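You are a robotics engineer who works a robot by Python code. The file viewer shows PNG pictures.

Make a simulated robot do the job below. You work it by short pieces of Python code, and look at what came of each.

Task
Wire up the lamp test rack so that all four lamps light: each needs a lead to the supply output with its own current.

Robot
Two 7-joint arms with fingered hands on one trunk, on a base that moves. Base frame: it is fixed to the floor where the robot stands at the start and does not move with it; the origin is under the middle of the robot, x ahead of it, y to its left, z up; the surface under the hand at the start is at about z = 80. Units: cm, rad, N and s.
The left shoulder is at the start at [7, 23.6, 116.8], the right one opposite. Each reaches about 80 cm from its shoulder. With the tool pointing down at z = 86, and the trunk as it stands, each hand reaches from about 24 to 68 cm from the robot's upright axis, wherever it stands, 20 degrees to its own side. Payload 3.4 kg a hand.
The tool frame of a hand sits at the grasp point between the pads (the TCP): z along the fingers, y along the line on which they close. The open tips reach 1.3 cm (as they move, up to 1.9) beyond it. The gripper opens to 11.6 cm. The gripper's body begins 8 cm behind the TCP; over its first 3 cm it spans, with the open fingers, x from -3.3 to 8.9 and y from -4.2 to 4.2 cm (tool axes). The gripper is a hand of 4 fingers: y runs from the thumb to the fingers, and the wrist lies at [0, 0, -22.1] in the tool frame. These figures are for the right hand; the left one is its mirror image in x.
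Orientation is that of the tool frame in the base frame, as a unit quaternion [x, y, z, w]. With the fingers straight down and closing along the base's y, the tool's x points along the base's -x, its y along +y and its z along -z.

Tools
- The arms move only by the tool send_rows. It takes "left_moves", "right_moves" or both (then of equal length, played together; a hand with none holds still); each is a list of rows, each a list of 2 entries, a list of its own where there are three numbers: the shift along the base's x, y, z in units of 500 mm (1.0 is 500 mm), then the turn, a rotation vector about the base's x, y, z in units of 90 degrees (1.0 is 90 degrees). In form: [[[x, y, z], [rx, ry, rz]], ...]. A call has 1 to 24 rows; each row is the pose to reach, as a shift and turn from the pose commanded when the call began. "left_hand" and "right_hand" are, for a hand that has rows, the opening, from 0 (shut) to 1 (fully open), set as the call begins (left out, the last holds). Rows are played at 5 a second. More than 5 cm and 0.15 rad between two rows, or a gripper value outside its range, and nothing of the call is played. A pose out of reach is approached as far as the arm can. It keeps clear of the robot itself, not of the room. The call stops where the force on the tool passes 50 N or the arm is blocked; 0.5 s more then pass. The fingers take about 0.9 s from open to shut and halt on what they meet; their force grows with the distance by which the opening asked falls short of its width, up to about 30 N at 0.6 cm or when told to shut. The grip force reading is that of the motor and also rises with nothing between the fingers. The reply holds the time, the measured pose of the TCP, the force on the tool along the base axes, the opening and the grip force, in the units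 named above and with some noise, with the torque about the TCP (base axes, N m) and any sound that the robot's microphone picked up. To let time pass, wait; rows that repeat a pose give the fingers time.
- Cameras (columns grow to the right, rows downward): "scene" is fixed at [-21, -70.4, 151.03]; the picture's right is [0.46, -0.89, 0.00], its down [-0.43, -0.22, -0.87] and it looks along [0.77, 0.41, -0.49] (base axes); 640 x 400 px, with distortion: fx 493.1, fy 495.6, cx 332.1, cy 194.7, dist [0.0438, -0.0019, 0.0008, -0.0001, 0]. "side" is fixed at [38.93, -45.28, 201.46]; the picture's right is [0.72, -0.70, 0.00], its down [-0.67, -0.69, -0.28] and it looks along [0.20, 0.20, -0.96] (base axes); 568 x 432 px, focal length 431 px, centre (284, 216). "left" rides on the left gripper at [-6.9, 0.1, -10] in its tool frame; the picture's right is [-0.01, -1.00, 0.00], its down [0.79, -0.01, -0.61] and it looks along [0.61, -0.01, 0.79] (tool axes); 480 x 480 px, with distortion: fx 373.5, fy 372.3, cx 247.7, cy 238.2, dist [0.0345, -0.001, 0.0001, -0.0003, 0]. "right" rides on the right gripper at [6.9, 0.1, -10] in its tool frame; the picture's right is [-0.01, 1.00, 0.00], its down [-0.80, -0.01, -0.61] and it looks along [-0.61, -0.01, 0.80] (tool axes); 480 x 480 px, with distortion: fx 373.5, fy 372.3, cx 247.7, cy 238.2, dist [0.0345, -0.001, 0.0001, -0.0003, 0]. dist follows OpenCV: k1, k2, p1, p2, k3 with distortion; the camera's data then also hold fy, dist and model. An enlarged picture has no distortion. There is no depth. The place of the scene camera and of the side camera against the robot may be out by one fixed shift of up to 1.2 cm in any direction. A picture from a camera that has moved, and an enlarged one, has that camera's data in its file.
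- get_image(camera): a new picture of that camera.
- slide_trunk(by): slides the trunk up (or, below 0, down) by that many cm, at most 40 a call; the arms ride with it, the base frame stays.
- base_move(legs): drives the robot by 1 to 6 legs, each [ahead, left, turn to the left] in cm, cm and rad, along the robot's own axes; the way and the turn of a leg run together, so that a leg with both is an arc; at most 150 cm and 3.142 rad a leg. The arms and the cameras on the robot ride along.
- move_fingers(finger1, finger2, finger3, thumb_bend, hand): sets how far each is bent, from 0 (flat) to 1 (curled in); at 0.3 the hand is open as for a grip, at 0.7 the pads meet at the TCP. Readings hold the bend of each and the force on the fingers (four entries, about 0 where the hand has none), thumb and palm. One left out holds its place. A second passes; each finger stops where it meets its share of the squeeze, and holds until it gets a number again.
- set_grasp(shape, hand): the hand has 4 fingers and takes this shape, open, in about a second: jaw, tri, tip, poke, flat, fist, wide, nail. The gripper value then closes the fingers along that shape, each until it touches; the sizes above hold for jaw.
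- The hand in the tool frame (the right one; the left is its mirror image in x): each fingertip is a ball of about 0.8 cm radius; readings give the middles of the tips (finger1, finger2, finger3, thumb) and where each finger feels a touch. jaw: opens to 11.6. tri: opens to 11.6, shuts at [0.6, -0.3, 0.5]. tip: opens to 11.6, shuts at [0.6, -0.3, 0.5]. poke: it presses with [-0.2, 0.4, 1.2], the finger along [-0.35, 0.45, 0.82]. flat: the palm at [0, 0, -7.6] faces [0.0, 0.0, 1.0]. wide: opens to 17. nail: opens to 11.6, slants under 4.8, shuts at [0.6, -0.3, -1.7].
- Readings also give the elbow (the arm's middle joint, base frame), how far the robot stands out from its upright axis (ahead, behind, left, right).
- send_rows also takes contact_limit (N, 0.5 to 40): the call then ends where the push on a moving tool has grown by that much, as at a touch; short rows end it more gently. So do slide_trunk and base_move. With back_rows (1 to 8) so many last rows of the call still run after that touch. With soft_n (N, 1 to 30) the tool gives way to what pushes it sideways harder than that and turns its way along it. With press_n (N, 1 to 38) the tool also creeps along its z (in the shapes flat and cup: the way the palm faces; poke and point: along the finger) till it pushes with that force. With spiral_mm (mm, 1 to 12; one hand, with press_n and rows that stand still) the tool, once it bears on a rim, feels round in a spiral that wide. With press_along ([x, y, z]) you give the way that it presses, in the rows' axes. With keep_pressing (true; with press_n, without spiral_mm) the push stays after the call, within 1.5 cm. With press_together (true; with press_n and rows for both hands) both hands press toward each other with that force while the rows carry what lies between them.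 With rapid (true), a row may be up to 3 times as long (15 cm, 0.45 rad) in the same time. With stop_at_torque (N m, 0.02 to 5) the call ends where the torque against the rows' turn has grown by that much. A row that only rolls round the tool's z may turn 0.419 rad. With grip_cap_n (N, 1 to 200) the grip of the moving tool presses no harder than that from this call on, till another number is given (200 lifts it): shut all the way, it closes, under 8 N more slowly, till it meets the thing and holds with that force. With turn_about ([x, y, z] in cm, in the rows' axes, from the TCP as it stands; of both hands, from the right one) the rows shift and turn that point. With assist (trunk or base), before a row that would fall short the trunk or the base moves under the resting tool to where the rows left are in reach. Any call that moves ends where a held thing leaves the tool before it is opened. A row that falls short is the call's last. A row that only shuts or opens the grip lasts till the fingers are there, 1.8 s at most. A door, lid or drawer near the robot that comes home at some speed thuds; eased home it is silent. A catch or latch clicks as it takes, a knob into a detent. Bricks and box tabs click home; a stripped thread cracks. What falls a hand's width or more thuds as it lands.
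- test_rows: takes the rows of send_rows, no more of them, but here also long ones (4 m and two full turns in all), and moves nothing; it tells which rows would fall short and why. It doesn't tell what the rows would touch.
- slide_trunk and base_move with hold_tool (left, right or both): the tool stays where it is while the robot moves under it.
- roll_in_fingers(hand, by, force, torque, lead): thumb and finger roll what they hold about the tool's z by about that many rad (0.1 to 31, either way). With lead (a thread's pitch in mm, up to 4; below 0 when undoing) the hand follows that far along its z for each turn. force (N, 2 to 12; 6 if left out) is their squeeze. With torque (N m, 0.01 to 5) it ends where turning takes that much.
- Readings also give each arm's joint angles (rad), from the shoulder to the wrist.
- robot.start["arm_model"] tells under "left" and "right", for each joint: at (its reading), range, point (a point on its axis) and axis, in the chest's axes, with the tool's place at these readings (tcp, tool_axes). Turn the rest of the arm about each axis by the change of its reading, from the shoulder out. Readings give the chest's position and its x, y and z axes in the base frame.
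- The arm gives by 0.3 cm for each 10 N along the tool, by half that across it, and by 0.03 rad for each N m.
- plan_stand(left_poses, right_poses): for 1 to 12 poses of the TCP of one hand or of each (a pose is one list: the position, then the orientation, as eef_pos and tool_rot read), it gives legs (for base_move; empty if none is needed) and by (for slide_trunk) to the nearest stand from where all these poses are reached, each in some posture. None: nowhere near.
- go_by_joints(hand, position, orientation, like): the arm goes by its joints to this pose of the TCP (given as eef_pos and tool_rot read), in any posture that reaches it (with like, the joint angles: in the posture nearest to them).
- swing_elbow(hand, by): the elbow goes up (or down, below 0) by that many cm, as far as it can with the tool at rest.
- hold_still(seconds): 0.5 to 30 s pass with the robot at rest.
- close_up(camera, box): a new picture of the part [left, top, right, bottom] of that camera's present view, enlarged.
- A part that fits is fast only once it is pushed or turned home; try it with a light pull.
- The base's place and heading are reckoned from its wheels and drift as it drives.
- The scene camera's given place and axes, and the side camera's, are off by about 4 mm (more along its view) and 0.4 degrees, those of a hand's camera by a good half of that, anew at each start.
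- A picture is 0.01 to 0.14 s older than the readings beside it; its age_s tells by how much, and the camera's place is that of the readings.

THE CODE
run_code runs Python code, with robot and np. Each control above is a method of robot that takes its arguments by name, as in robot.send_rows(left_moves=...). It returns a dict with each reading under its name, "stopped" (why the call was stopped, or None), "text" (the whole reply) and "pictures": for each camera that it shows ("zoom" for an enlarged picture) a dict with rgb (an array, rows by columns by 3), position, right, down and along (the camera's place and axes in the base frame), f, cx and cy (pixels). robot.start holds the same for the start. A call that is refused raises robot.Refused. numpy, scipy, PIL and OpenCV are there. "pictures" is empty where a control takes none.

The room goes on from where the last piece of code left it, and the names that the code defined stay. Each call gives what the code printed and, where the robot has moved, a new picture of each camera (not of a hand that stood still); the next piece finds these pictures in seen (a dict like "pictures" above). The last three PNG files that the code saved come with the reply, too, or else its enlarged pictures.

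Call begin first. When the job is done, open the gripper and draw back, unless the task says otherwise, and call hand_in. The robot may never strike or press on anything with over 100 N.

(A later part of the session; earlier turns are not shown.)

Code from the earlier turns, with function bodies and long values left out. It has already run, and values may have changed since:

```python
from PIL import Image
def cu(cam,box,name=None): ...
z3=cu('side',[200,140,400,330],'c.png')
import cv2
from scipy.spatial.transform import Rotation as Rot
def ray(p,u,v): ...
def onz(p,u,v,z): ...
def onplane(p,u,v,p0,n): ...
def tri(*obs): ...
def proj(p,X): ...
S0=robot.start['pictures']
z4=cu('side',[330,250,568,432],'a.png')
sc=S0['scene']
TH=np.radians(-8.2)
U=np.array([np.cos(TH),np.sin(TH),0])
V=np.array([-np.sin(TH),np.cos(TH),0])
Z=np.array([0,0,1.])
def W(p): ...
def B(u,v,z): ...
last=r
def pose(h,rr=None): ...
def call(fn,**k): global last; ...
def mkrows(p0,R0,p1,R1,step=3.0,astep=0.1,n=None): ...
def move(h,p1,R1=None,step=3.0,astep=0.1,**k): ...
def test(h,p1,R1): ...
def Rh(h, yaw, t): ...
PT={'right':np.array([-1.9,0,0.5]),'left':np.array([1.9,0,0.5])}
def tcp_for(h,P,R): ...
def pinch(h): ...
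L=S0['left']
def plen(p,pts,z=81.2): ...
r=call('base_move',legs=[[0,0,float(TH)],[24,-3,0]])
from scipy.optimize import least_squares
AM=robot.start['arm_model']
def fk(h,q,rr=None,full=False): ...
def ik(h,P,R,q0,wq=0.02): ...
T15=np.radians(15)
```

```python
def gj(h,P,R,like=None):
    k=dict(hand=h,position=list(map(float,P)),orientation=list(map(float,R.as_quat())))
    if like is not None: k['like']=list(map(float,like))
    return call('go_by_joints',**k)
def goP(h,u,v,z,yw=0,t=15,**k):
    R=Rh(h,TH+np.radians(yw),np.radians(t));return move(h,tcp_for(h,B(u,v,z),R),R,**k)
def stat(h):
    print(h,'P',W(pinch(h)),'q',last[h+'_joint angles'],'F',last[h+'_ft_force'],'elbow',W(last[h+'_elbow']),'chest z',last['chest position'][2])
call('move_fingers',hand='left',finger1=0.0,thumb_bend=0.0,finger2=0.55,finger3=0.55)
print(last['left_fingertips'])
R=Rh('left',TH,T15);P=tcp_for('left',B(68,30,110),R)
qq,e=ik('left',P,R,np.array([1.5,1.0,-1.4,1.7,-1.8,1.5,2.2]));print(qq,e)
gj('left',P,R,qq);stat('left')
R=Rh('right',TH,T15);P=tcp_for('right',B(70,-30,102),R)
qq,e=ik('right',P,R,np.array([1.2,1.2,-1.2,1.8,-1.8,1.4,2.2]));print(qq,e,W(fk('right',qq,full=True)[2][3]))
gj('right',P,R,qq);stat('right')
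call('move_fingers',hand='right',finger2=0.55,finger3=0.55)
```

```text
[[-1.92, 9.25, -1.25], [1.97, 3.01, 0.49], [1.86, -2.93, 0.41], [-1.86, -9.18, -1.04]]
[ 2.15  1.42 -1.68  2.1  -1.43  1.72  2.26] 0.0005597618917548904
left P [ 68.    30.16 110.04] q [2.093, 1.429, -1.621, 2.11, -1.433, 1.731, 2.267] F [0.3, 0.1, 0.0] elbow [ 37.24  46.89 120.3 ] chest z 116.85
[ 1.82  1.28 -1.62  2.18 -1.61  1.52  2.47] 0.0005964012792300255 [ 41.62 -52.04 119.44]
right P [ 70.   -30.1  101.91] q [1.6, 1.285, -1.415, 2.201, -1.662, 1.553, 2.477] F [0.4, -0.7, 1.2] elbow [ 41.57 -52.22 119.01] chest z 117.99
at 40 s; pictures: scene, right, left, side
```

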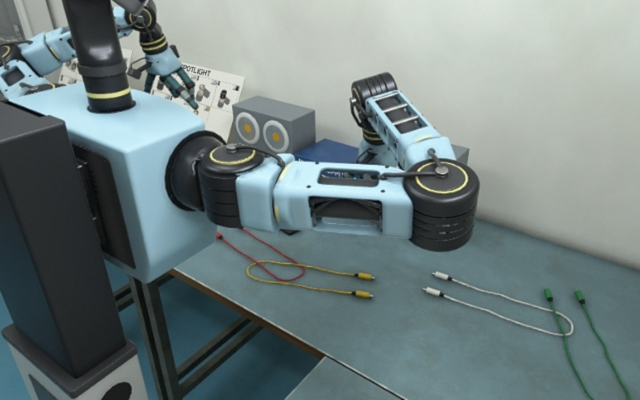

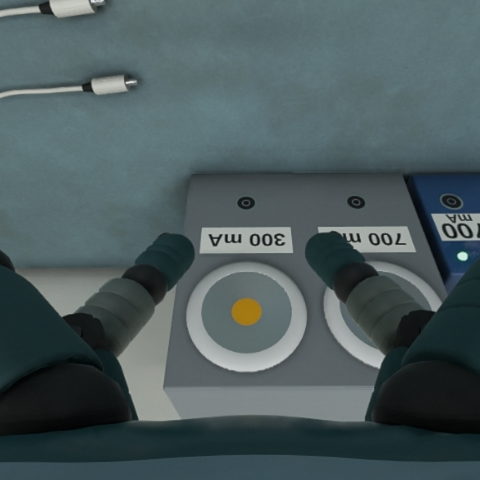

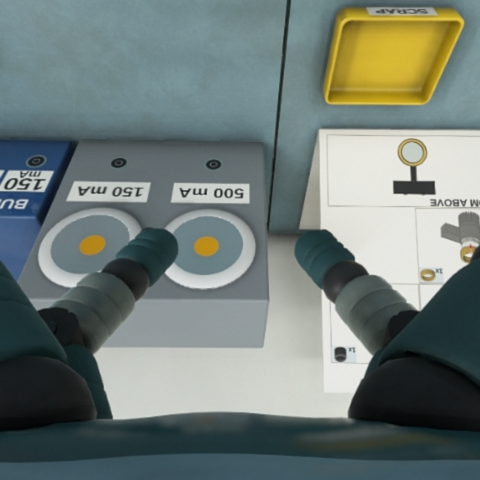

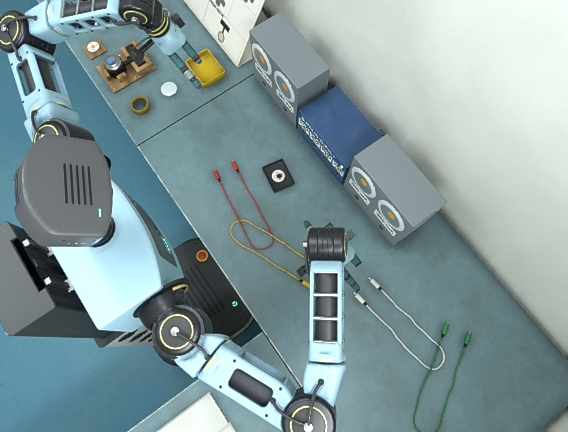

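```python
def img(cam): return robot.get_image(camera=cam)['pictures'][cam]
def zoomat(cam,X,half=40,p=None):
    p=p or img(cam)
    c=proj(p,X);H,Wd=p['rgb'].shape[:2]
    cx=int(np.clip(round(c[0]),half,Wd-half));cy=int(np.clip(round(c[1]),half,H-half))
    return cu(cam,[cx-half,cy-half,cx+half,cy+half])
def montage(ims,name,cols=3,sz=480):
    ims=[cv2.resize(i,(sz,sz)) if i.shape[:2]!=(sz,sz) else i for i in ims]
    while len(ims)%cols: ims.append(np.zeros((sz,sz,3),np.uint8))
    Image.fromarray(np.vstack([np.hstack(ims[i:i+cols]) for i in range(0,len(ims),cols)])).save(name)
SK={'R300':B(85.1,-29.8,85.3),'R700':B(85.1,-19,85.3),'S700':B(85.1,-9.6,85.3),'S500':B(85.1,-4.3,85.3),'S300':B(85.1,1.0,85.3),'S150':B(85.1,6.2,85.3),'L150':B(85.1,15.5,85.3),'L500':B(85.1,26.4,85.3)}
views=[]
for (u,v,z) in [(72,-30,98),(76,-30,92),(78,-33,87),(78,-26,87),(80,-29.8,85.5)]:
    goP('right',u,v,z,step=2.5)
    call('hold_still',seconds=0.5)
    views.append(zoomat('right',SK['R300']));stat('right')
montage([v['rgb'] for v in views],'a.png')
```

```text
right P [ 71.97 -29.96  97.98] q [1.517, 1.237, -1.466, 2.142, -1.766, 1.468, 2.478] F [-0.3, 0.2, 0.0] elbow [ 42.72 -51.72 117.73] chest z 117.99
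right P [ 75.9  -30.08  91.93] q [1.401, 1.134, -1.522, 1.963, -1.876, 1.325, 2.426] F [0.3, 0.0, 0.8] elbow [ 45.25 -50.69 115.86] chest z 117.99
right P [ 78.03 -32.64  86.95] q [1.314, 1.107, -1.553, 1.805, -1.918, 1.194, 2.327] F [0.3, 0.6, 0.9] elbow [ 45.7  -49.91 114.28] chest z 117.99
off by 0.43 0.009
right P [ 78.08 -26.3   87.27] q [1.356, 0.962, -1.593, 1.829, -1.951, 1.244, 2.505] F [0.6, 0.4, 0.1] elbow [ 48.67 -47.65 114.1 ] chest z 117.86
right P [ 79.98 -29.67  85.42] q [1.323, 0.974, -1.592, 1.707, -1.93, 1.176, 2.379] F [0.1, 0.3, -0.1] elbow [ 48.42 -47.9  113.5 ] chest z 117.86
at 48 s; pictures: scene, right, side, a.png
```

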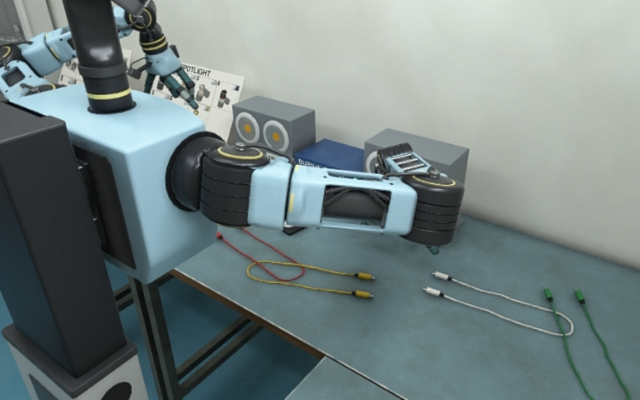

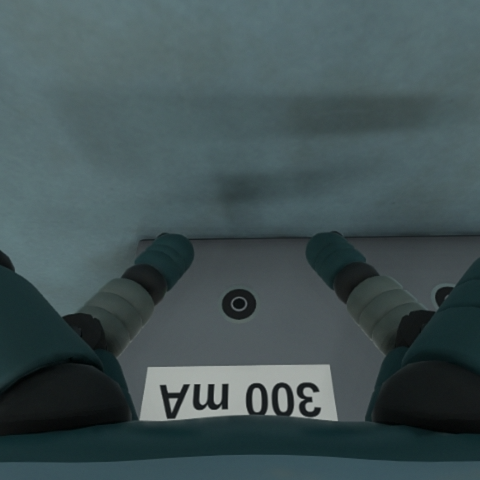

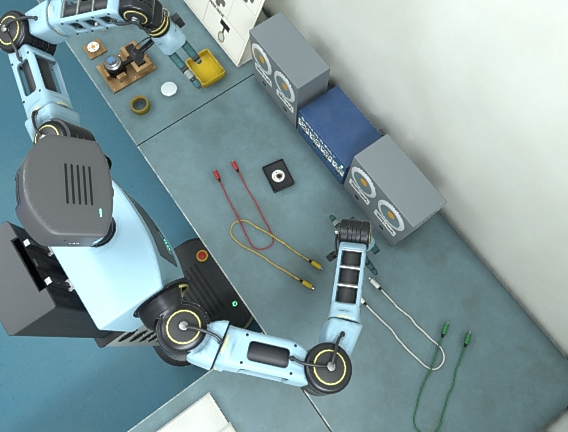

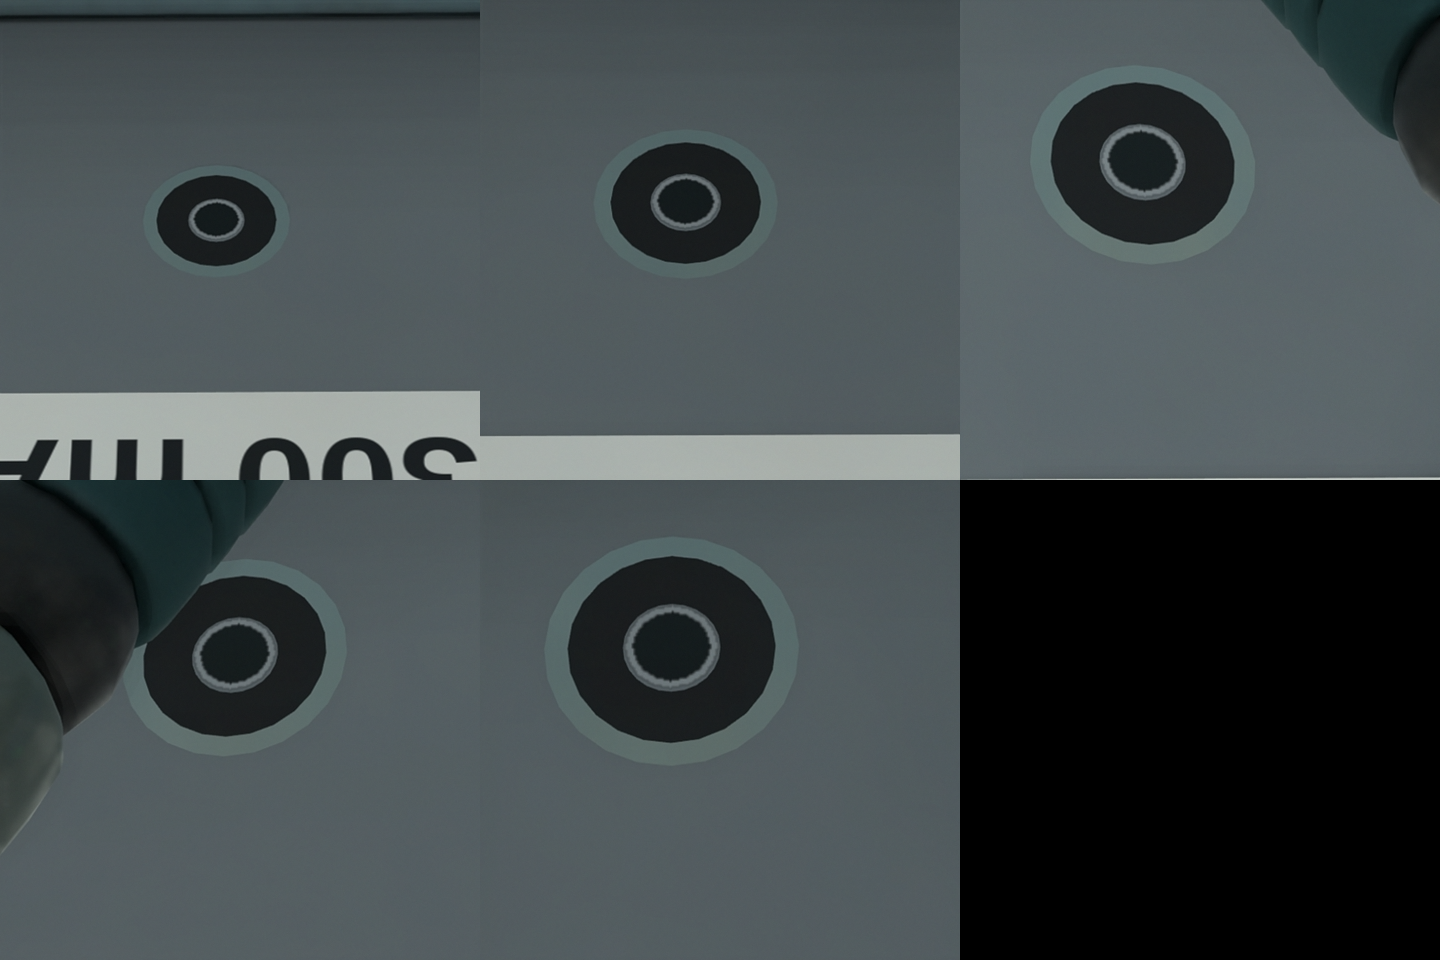

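```python
cs=[(216,219.5),(205.5,202),(182.5,162),(235,175),(191.5,167.5)]
X,res=tri(*[(v,*c) for v,c in zip(views,cs)]);print(W(X),res)
for v,c in zip(views,cs): print(W(onplane(v,*c,X,U)),W(v['position']))
v=views[4]
print('black dia',np.linalg.norm(onplane(v,88,168,X,U)-onplane(v,295,168,X,U)),'hole',np.linalg.norm(onplane(v,152,168,X,U)-onplane(v,231,168,X,U)))
for i in range(4):
    rr=call('hold_still',seconds=0.5);print(rr['right_eef_pos'],rr['right_tool_rot'])
for i in range(3):
    rr=call('send_rows',right_moves=[[[0,0,0],[0,0,0]]]*2);print(rr['right_eef_pos'],rr['right_tool_rot'])
p=img('right')
print('bottom edge',W(onplane(p,200,238,X,U)),W(onplane(p,300,237,X,U)),W(onplane(p,450,234,X,U)))
for d in [0.3,0.3,-0.3,-0.3]:
    p0=pose('right')[0]
    rr=call('send_rows',right_moves=[[list(V*d/50),[0,0,0]]]*2)
    zz=zoomat('right',X)
    g=zz['rgb'].mean(2);m=(g<45).astype(np.uint8);n,lab,st,ce=cv2.connectedComponentsWithStats(m)
    k=1+np.argmin(np.linalg.norm(ce[1:]-240,axis=1))
    print(W(pose('right')[0]-p0),W(onplane(zz,*ce[k],X,U)))
```

```text
[ 86.18 -30.16  84.01] [0.02, 0.01, 0.12, 0.04, 0.08]
[ 86.18 -30.17  84.04] [ 60.69 -29.67 105.79]
[ 86.18 -30.17  84.02] [ 64.6  -29.91  99.62]
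[ 86.18 -30.1   83.89] [ 66.82 -32.58  94.62]
[ 86.18 -30.14  84.04] [ 66.86 -26.17  94.97]
[ 86.18 -30.22  84.07] [ 68.88 -29.65  93.18]
black dia 1.7792481179616677 hole 0.6790365290351106
[72.99, -40.48, 85.43] [0.073, 0.989, -0.007, 0.129]
[72.99, -40.48, 85.43] [0.073, 0.989, -0.007, 0.129]
[72.99, -40.48, 85.43] [0.073, 0.989, -0.007, 0.129]
[72.99, -40.48, 85.43] [0.073, 0.989, -0.007, 0.129]
[72.99, -40.48, 85.43] [0.073, 0.989, -0.007, 0.129]
[72.99, -40.48, 85.43] [0.073, 0.989, -0.007, 0.129]
[72.99, -40.48, 85.43] [0.073, 0.989, -0.007, 0.129]
bottom edge [ 86.18 -32.53  79.74] [ 86.18 -26.67  79.76] [ 86.18 -17.98  79.69]
[ 0.07  0.33 -0.01] [ 86.18 -30.18  84.02]
[-0.07  0.29 -0.1 ] [ 86.18 -30.28  84.07]
[-0.11 -0.38  0.08] [ 86.18 -30.16  83.98]
[-0.03 -0.36  0.11] [ 86.18 -30.27  84.07]
at 55 s; pictures: scene, side, 083_zoom.png, 086_zoom.png, 089_zoom.png
```

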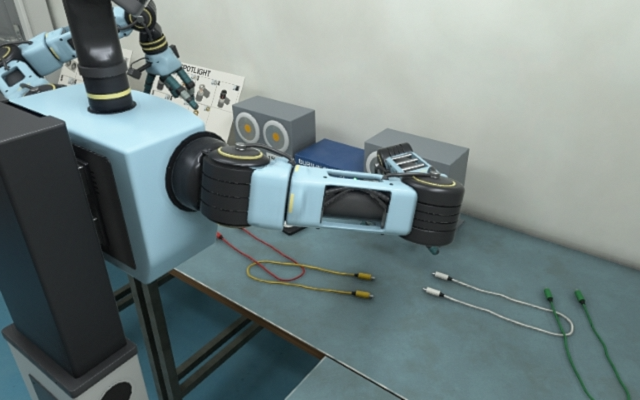

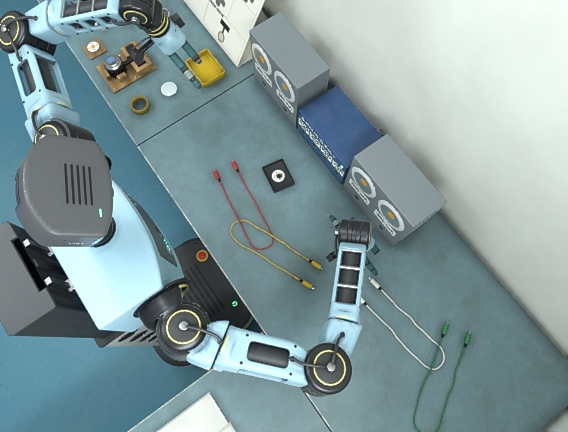

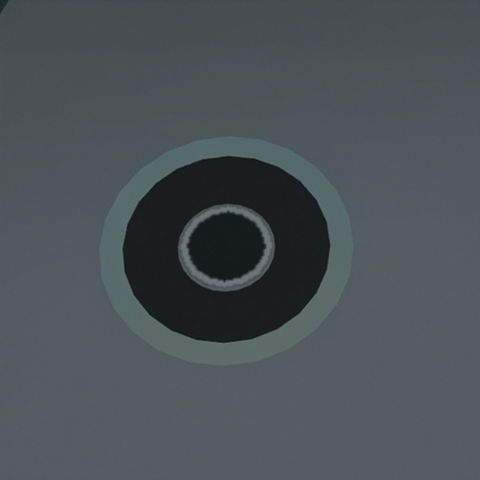

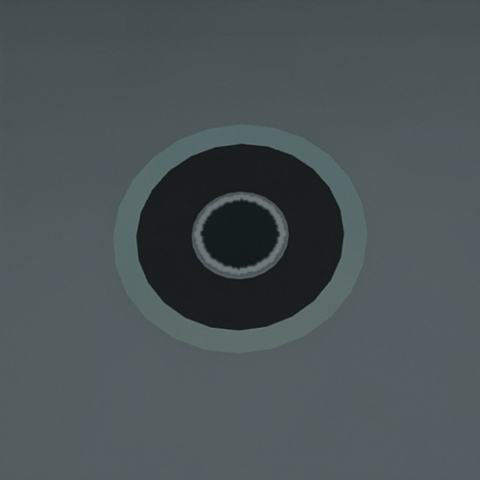

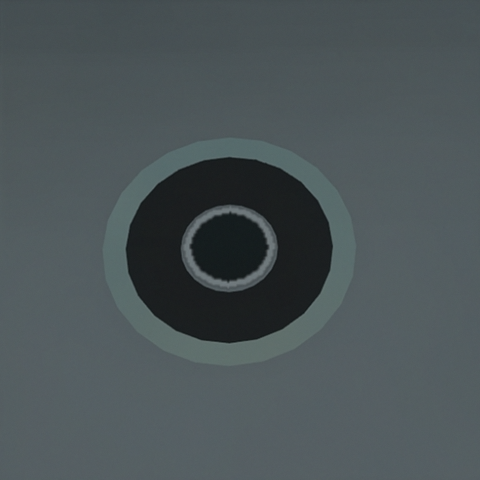

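```python
def sockpx(zz,Xg):
    # centre of the black disc, by rectifying onto the face plane
    s=0.02;n=200
    vv,zv=np.meshgrid((np.arange(n)-n/2)*s,(np.arange(n)-n/2)*s)
    P=Xg+vv[...,None]*V+zv[...,None]*Z-zz['position']
    d=P@zz['along'];mx=(P@zz['right']/d*zz['f']+zz['cx']-0.5).astype(np.float32);my=(P@zz['down']/d*zz['f']+zz['cy']-0.5).astype(np.float32)
    im=cv2.remap(zz['rgb'],mx,my,cv2.INTER_LINEAR,borderValue=(128,128,128))
    g=cv2.GaussianBlur(im[...,1].astype(np.float32),(0,0),1)
    best=None
    for th in [35,42,50,58,66]:
        m=(g<th).astype(np.uint8)
        cn,_=cv2.findContours(m,cv2.RETR_LIST,cv2.CHAIN_APPROX_NONE)
        for c in cn:
            if len(c)<150: continue
            (cx,cy),(a,b),_=cv2.fitEllipse(c)
            rr=np.linalg.norm(c[:,0]-[cx,cy],axis=1)
            if 80<a<98 and 80<b<98 and (best is None or rr.std()<best[0]): best=(rr.std(),cx,cy,(a+b)/2*s)
    if best is None or best[0]>2: return None,im,None
    Xc=Xg+(best[1]-n/2)*s*V+(best[2]-n/2)*s*Z
    cv2.circle(im,(int(round(best[1])),int(round(best[2]))),2,(255,0,0),-1)
    return proj(zz,Xc),im,best[3]
off=X-SK['R300']
SKR={k:v+off for k,v in SK.items()}
OBS={k:[] for k in SK};ims=[]
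def look(h,names,D,O):
    p=img(h)
    for nm in names:
        c=proj(p,D[nm])
        if not(100<c[0]<390 and 30<c[1]<400): continue
        zz=zoomat(h,D[nm],40,p);px,im,dia=sockpx(zz,D[nm])
        if px is not None: O[nm].append((zz,*px));ims.append(im)
for (u,v,z) in [(80,-24,85),(80,-19,84.5),(80,-9.8,84.5),(80,-4.5,84.5),(80,0.8,84.5),(76,0,92),(74,-5,96),(74,-12,96),(76,-22,92)]:
    goP('right',u,v,z,step=2.5);call('hold_still',seconds=0.5)
    look('right',['R300','R700','S700','S500','S300','S150'],SKR,OBS)
for k,o in OBS.items():
    if len(o)>1:
        x,res=tri(*o);print(k,W(x),res)
montage(ims,'a.png',cols=8,sz=160)
```

```text
R700 [ 86.35 -19.21  83.96] [0.07, 0.04, 0.07]
S700 [86.22 -9.78 84.  ] [0.04, 0.06, 0.11, 0.09]
S500 [85.94 -4.37 84.15] [0.04, 0.04]
S300 [85.88  0.93 84.23] [0.03, 0.05, 0.03]
at 71 s; pictures: scene, right, side, a.png
```

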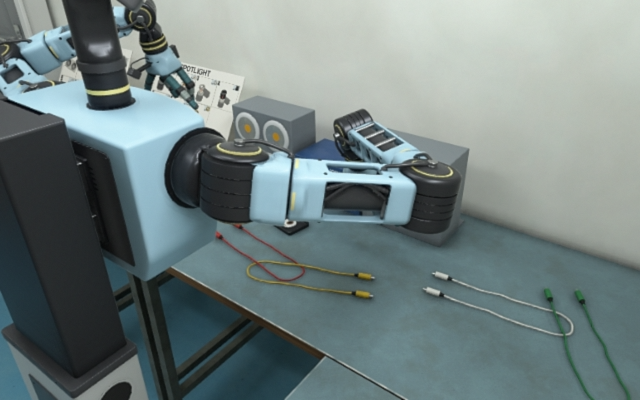

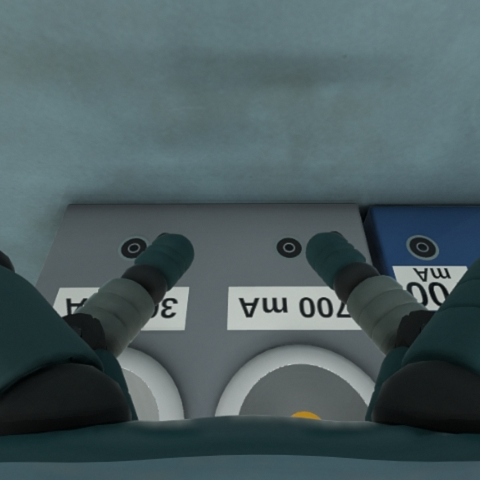

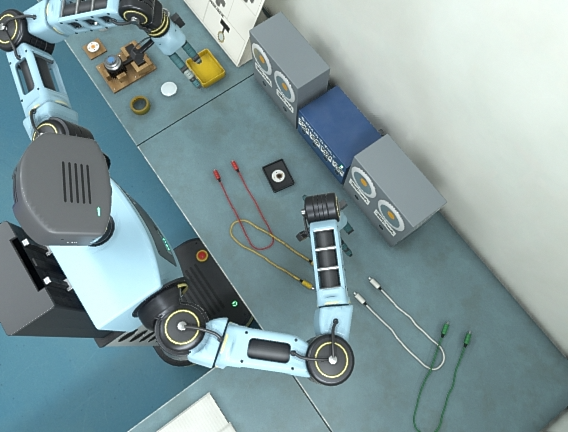

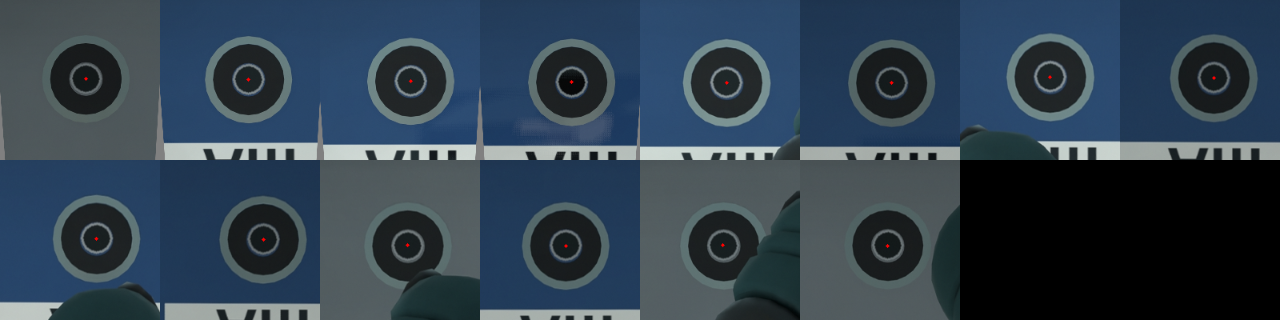

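```python
SKR.update({'R300':B(86.18,-30.18,84.02),'R700':B(86.2,-19.22,84.03),'S700':B(86.15,-9.78,84.04),'S500':B(86.1,-4.37,84.05),'S300':B(86.1,0.93,84.08),'S150':B(86.1,6.25,84.08)})
goP('right',70,-34,95)
goP('right',71,-42,94,yw=90);stat('right')
call('hold_still',seconds=0.5)
p1=img('right');wa=B(75.7,-41.2,80.5)
za=zoomat('right',wa,40,p1)
goP('right',75.5,-41.5,85,yw=90);stat('right')
call('hold_still',seconds=0.5)
zb=zoomat('right',wa,60)
montage([p1['rgb'],za['rgb'],zb['rgb']],'a.png')
```

```text
right P [ 71.02 -41.94  93.82] q [1.339, 1.33, -1.395, 1.536, -1.37, 1.466, 0.187] F [0.0, 0.6, 0.0] elbow [ 40.33 -52.68 116.95] chest z 118.69
right P [ 75.25 -41.41  85.05] q [1.21, 1.091, -1.435, 1.215, -1.395, 1.319, 0.052] F [-0.3, 0.9, 0.6] elbow [ 45.78 -50.05 113.77] chest z 118.69
at 79 s; pictures: scene, right, side, a.png
```

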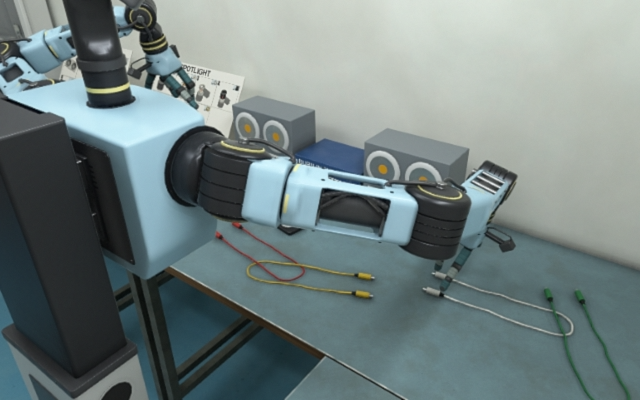

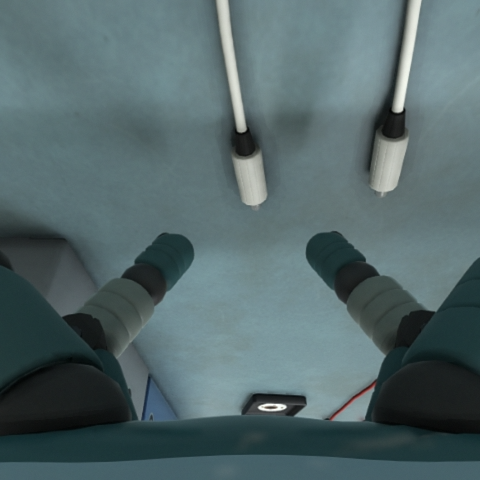

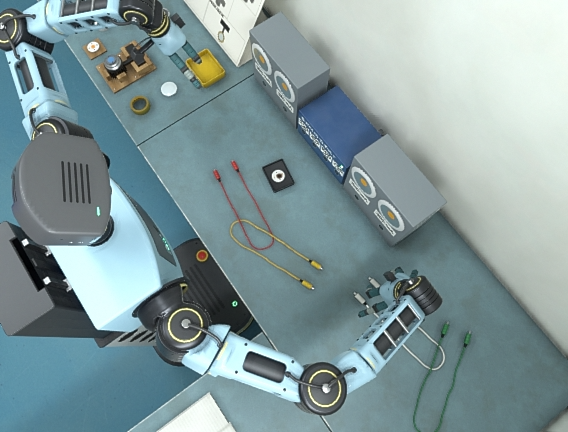

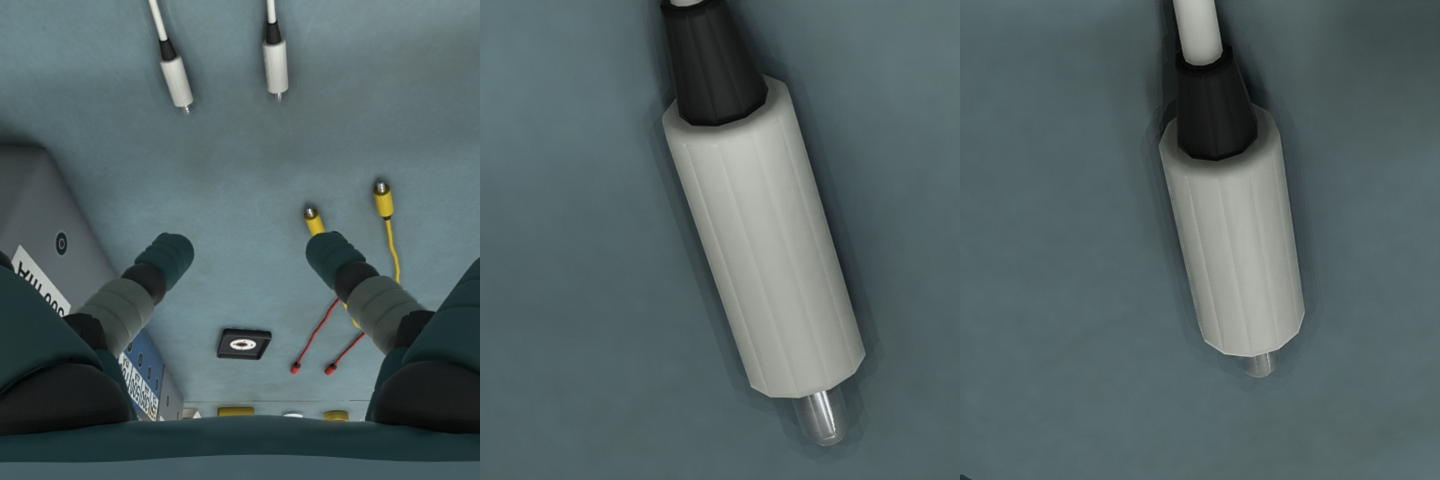

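```python
re,r1=tri((za,245.5,102),(zb,259,137));fr,r2=tri((za,328,370),(zb,294,325));tp,r3=tri((za,346,427),(zb,300,363))
print(W(re),r1,W(fr),r2,W(tp),r3,np.linalg.norm(fr-re),np.linalg.norm(tp-fr))
for zc in [80.3,80.5,80.7]:
    for zz,pts in [(za,[(245.5,102),(328,370),(346,427),(184,115),(307,85),(326,425),(366,420)]),(zb,[(259,137),(294,325),(300,363),(200,143),(318,130),(284,362),(316,360)])]:
        Q=[onz(zz,*q,zc) for q in pts]
        d=W(Q[1]-Q[0])
        print(zc,W(Q[0]),W(Q[1]),'len',round(np.linalg.norm(d),2),'yaw',round(np.degrees(np.arctan2(d[1],d[0])),1),'pin',round(np.linalg.norm(Q[2]-Q[1]),2),'dia',round(np.linalg.norm(Q[3]-Q[4]),2),'pindia',round(np.linalg.norm(Q[5]-Q[6]),2))
zc_=cu('scene',[410,250,480,310],'a.png')
zd=cu('right',[130,200,370,340],'b.png')
```

```text
[ 75.45 -42.5   80.34] [0.02, 0.02] [ 75.08 -39.67  80.33] [0.0, 0.0] [ 75.   -38.96  80.29] [0.0, 0.0] 2.8592223024832997 0.717241144049394
80.3 [ 75.45 -42.5   80.3 ] [ 75.09 -39.65  80.3 ] len 2.87 yaw 97.1 pin 0.69 dia 1.25 pindia 0.44
80.3 [ 75.47 -42.46  80.3 ] [ 75.08 -39.64  80.3 ] len 2.85 yaw 97.9 pin 0.67 dia 1.25 pindia 0.39
80.5 [ 75.4 -42.6  80.5] [ 75.05 -39.77  80.5 ] len 2.85 yaw 97.1 pin 0.68 dia 1.24 pindia 0.44
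80.5 [ 75.47 -42.62  80.5 ] [ 75.08 -39.85  80.5 ] len 2.8 yaw 97.9 pin 0.66 dia 1.23 pindia 0.39
80.7 [ 75.36 -42.69  80.7 ] [ 75.01 -39.9   80.7 ] len 2.82 yaw 97.1 pin 0.68 dia 1.23 pindia 0.43
80.7 [ 75.46 -42.78  80.7 ] [ 75.09 -40.05  80.7 ] len 2.75 yaw 97.9 pin 0.65 dia 1.21 pindia 0.38
at 79 s; pictures: a.png, b.png
```

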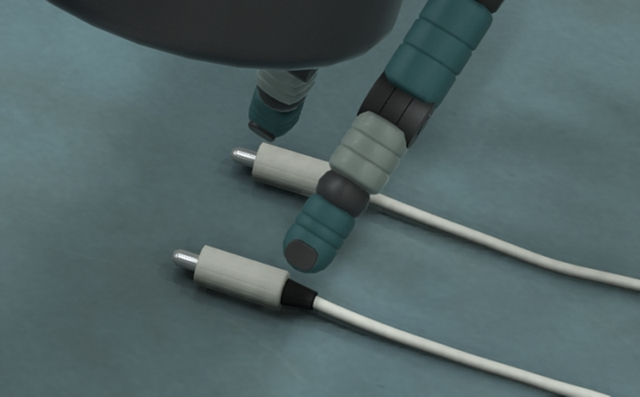

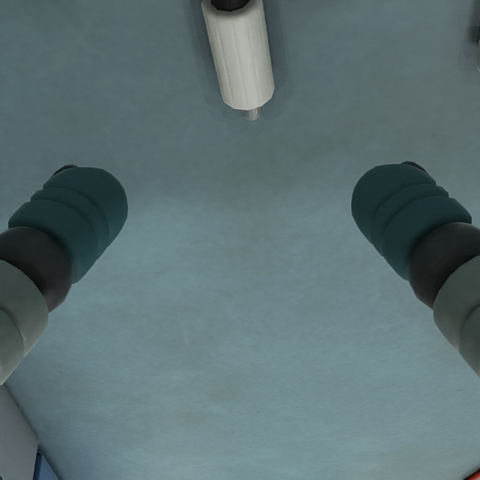

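```python
def settle(h,P,R,tol=0.12,n=2):
    for i in range(n):
        p,Rm=pose(h);T=tcp_for(h,P,R)
        if np.linalg.norm(p-T)<tol and (R*Rm.inv()).magnitude()<0.012: break
        move(h,T,R)
ax=(fr-re)/np.linalg.norm(fr-re);G=fr-1.5*ax;yaw=np.arctan2(ax[1],ax[0])
R=Rh('right',yaw,T15)
call('move_fingers',hand='right',finger2=0.6,finger3=0.6)
move('right',tcp_for('right',G+Z*1.8,R),R,step=1.5);settle('right',G+Z*1.8,R);stat('right')
p=img('right');im=p['rgb'].copy()
tp_,Rm=pose('right')
for t_ in last['right_fingertips'][1:3]:
    Xt=tp_+Rm.apply(t_);c=proj(p,Xt);rad=0.8*p['f']/((Xt-p['position'])@p['along'])
    cv2.circle(im,tuple(np.round(c).astype(int)),int(rad),(255,0,0),1)
Image.fromarray(cv2.resize(im[140:340,150:350],(800,800))).save('a.png')
rr=call('send_rows',right_moves=[[[0,0,-0.2*i/50],[0,0,0]] for i in range(1,11)],contact_limit=2.5)
stat('right');print(rr['right_finger forces'],rr['right_fingertips'])
zd=cu('right',[170,170,330,330],'b.png')
```

```text
right P [ 75.26 -41.19  82.13] q [1.164, 1.026, -1.443, 1.122, -1.395, 1.293, -0.108] F [0.0, -0.3, -0.2] elbow [ 46.47 -48.86 112.58] chest z 118.69
STOPPED send_rows stopped in row 8 (right hand): the force on the tool changed by as much as was asked; the commanded pose now lies on the row's line, as far along as the tool got
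right P [ 75.25 -41.26  80.92] q [1.147, 1.009, -1.443, 1.098, -1.395, 1.274, -0.12] F [-0.5, 0.5, -0.9] elbow [ 47.04 -48.49 112.09] chest z 118.69
[0.1, 0.0, 0.0, 0.0, 0.0, 0.0] [[1.93, 9.24, -1.05], [-1.95, 2.31, 0.5], [-1.87, -2.35, 0.51], [1.88, -9.09, -1.12]]
at 84 s; pictures: scene, right, side, a.png, b.png
```

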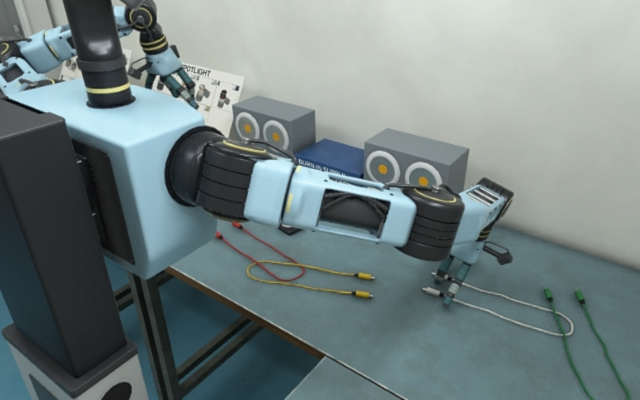

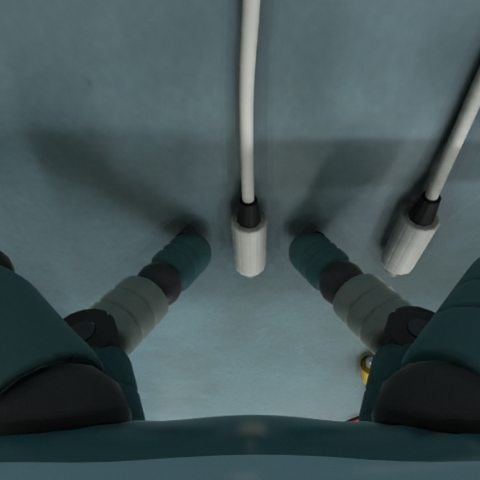

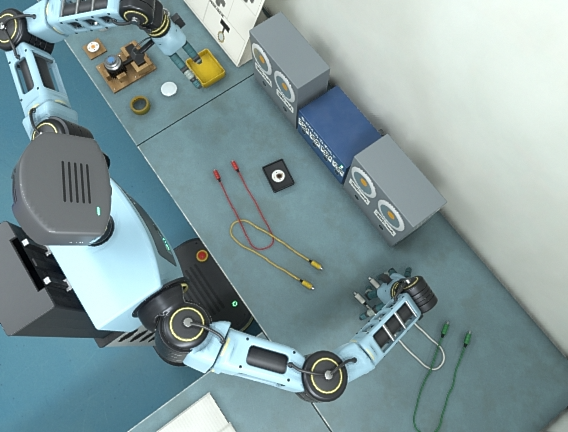

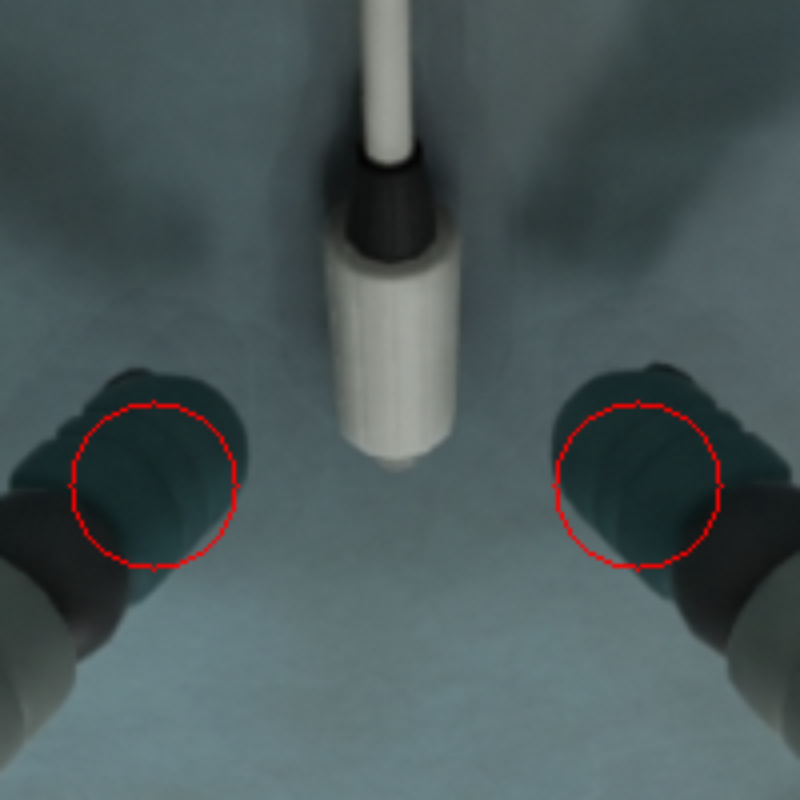

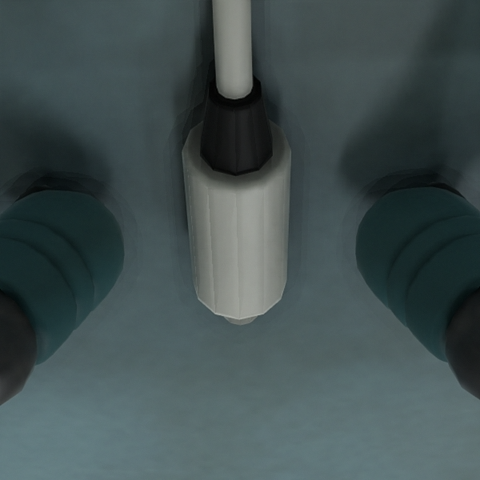

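```python
for i in range(6):
    rr=call('send_rows',right_moves=[[[0,0,-0.08/50],[0,0,0]]]*4)
    print(W(pinch('right')),rr['right_mean force'],rr['right_finger forces'],rr['right_fingertips'][1:3])
    if rr['right_mean force'][2]>3: break
print(rr['text'])
zd=cu('right',[170,170,330,330],'b.png')
zc_=cu('scene',[410,255,480,315],'a.png')
```

```text
[ 75.32 -41.11  81.02] [-0.06, -0.34, 0.93] [0.1, 0.9, 0.0, 0.1, 0.1, 0.1] [[-1.9, 2.21, 0.41], [-1.94, -2.32, 0.38]]
[ 75.29 -41.1   80.98] [-0.39, -0.42, 3.42] [0.0, 2.7, 0.5, 0.0, 0.0, 0.0] [[-1.9, 2.04, 0.39], [-1.94, -2.2, 0.42]]
time_s: 87.1
left_eef_pos: [69.63, 20.46, 109.86]
left_tool_rot: [0.989, -0.072, 0.13, 0.01]
left_ft_force: [-0.4, 0.5, 0.6]
left_mean force: [0.08, 0.04, -0.18]
left_torque: [0.0, -0.03, -0.04]
left_grip_width: 16.98
left_finger_force: 0.0
left_shape: fingers
left_bend: [0.0, 0.55, 0.55, 0.0]
left_finger forces: [0.0, 0.1, 0.0, 0.1, 0.0, 0.0]
left_fingertips: [[-1.92, 9.25, -1.25], [1.97, 3.01, 0.49], [1.86, -2.93, 0.41], [-1.86, -9.18, -1.04]]
left_joint angles: [1.908, 1.459, -1.484, 2.149, -1.477, 1.702, 2.269]
left_elbow: [43.45, 41.71, 120.84]
right_eef_pos: [68.62, -53.38, 80.98]
right_tool_rot: [-0.694, 0.708, 0.089, 0.094]
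right_ft_force: [0.2, 0.0, 3.3]
right_mean force: [-0.39, -0.42, 3.42]
right_torque: [0.01, 0.04, 0.03]
right_grip_width: 16.96
right_finger_force: 1.4
right_shape: fingers
right_bend: [0.0, 0.62, 0.6, 0.0]
right_finger forces: [0.0, 2.7, 0.5, 0.0, 0.0, 0.0]
right_fingertips: [[1.93, 9.24, -1.05], [-1.9, 2.04, 0.39], [-1.94, -2.2, 0.42], [1.88, -9.09, -1.12]]
right_touch: [-, [-1.36, 2.2, 1.36], [-1.42, -2.4, 1.39], -]
right_joint angles: [1.143, 1.005, -1.443, 1.094, -1.393, 1.272, -0.122]
right_elbow: [39.61, -54.74, 111.85]
right joints allow a turn about the tool's z of: [3.142, -2.793]
trunk travel left (down, up): [-69.4, 24.6]
robot x, y, heading: [23.65, -6.63, -0.147]
stands out: [61.8, 26.3, 57.0, 52.1]
chest position: [23.98, -6.56, 118.72]
chest axes: [[0.9892, -0.1464, -0.002], [0.1464, 0.9892, -0.0001], [0.002, -0.0002, 1.0]]
at 87 s; pictures: scene, side, b.png, a.png
```

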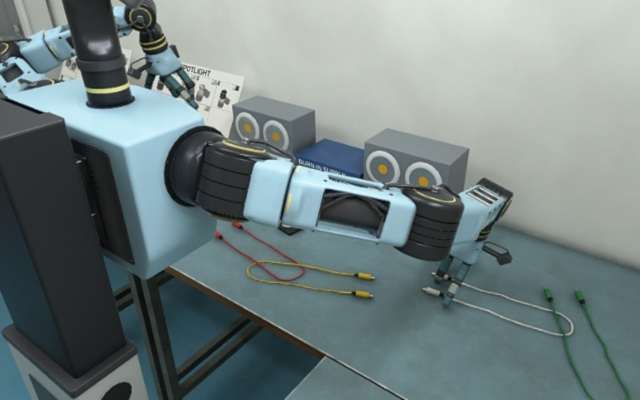

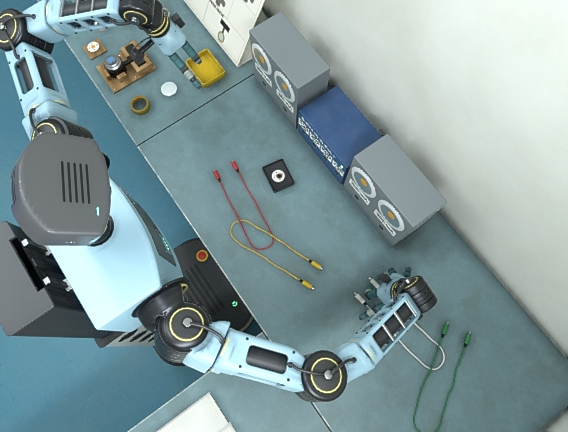

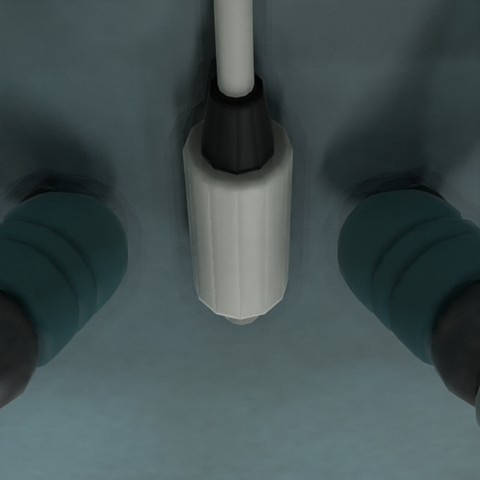

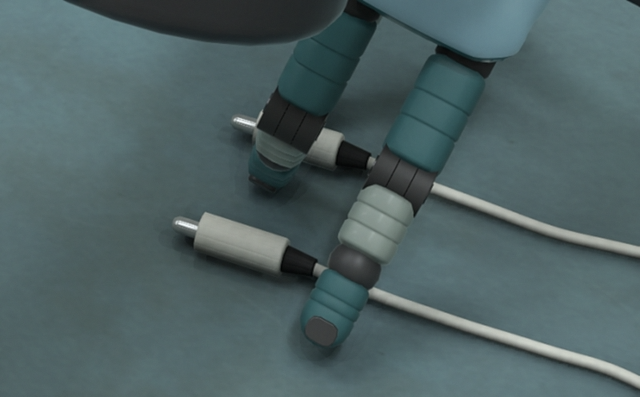

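```python
rr=call('send_rows',right_moves=[[[0,0,0.06/50],[0,0,0]]]*3);print(rr['right_mean force'])
rr=call('move_fingers',hand='right',finger2=0.64,finger3=0.64);print(rr['right_finger forces'],rr['right_fingertips'],rr['right_ft_force'],rr.get('right_touch'))
rr=call('move_fingers',hand='right',finger2=0.75,finger3=0.75);print(rr['right_finger forces'],rr['right_fingertips'],rr['right_ft_force'],rr.get('right_touch'),rr['right_bend'])
g1=cu('right',[200,190,300,290],'a.png')
rr=call('send_rows',right_moves=[[[0,0,0.5*i/50],[0,0,0]] for i in range(1,9)]);print(rr['right_finger forces'],rr['right_fingertips'],rr['right_ft_force'],rr.get('right_touch'))
call('hold_still',seconds=1)
g2=cu('right',[200,190,300,290],'b.png')
zc_=cu('scene',[410,245,480,315],'c.png')
```

```text
STOPPED send_rows stopped in row 3 (right hand): the held thing left the tool; the commanded pose is now the measured one
[-0.65, -0.37, 3.36]
[0.0, 0.1, 0.1, 0.0, 0.0, 0.1] [[1.93, 9.24, -1.05], [-1.94, 1.74, 0.48], [-1.81, -1.7, 0.47], [1.88, -9.09, -1.12]] [0.4, -0.1, 1.3] None
[0.0, 8.3, 7.9, 0.1, 0.0, 0.1] [[1.93, 9.24, -1.05], [-1.88, 1.01, 0.3], [-1.87, -1.23, 0.38], [1.88, -9.09, -1.12]] [0.4, 0.3, 0.3] [None, [-1.83, 0.44, 0.46], [-1.83, -0.6, 0.59], None] [0.0, 0.69, 0.68, 0.0]
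[0.0, 7.5, 7.4, 0.0, 0.0, 0.0] [[1.93, 9.24, -1.05], [-1.88, 1.01, 0.3], [-1.87, -1.23, 0.38], [1.88, -9.09, -1.12]] [-0.6, -0.5, 0.0] [None, [-1.86, 0.47, 0.49], [-1.7, -0.61, 0.53], None]
at 94 s; pictures: scene, right, side, a.png, b.png, c.png
```

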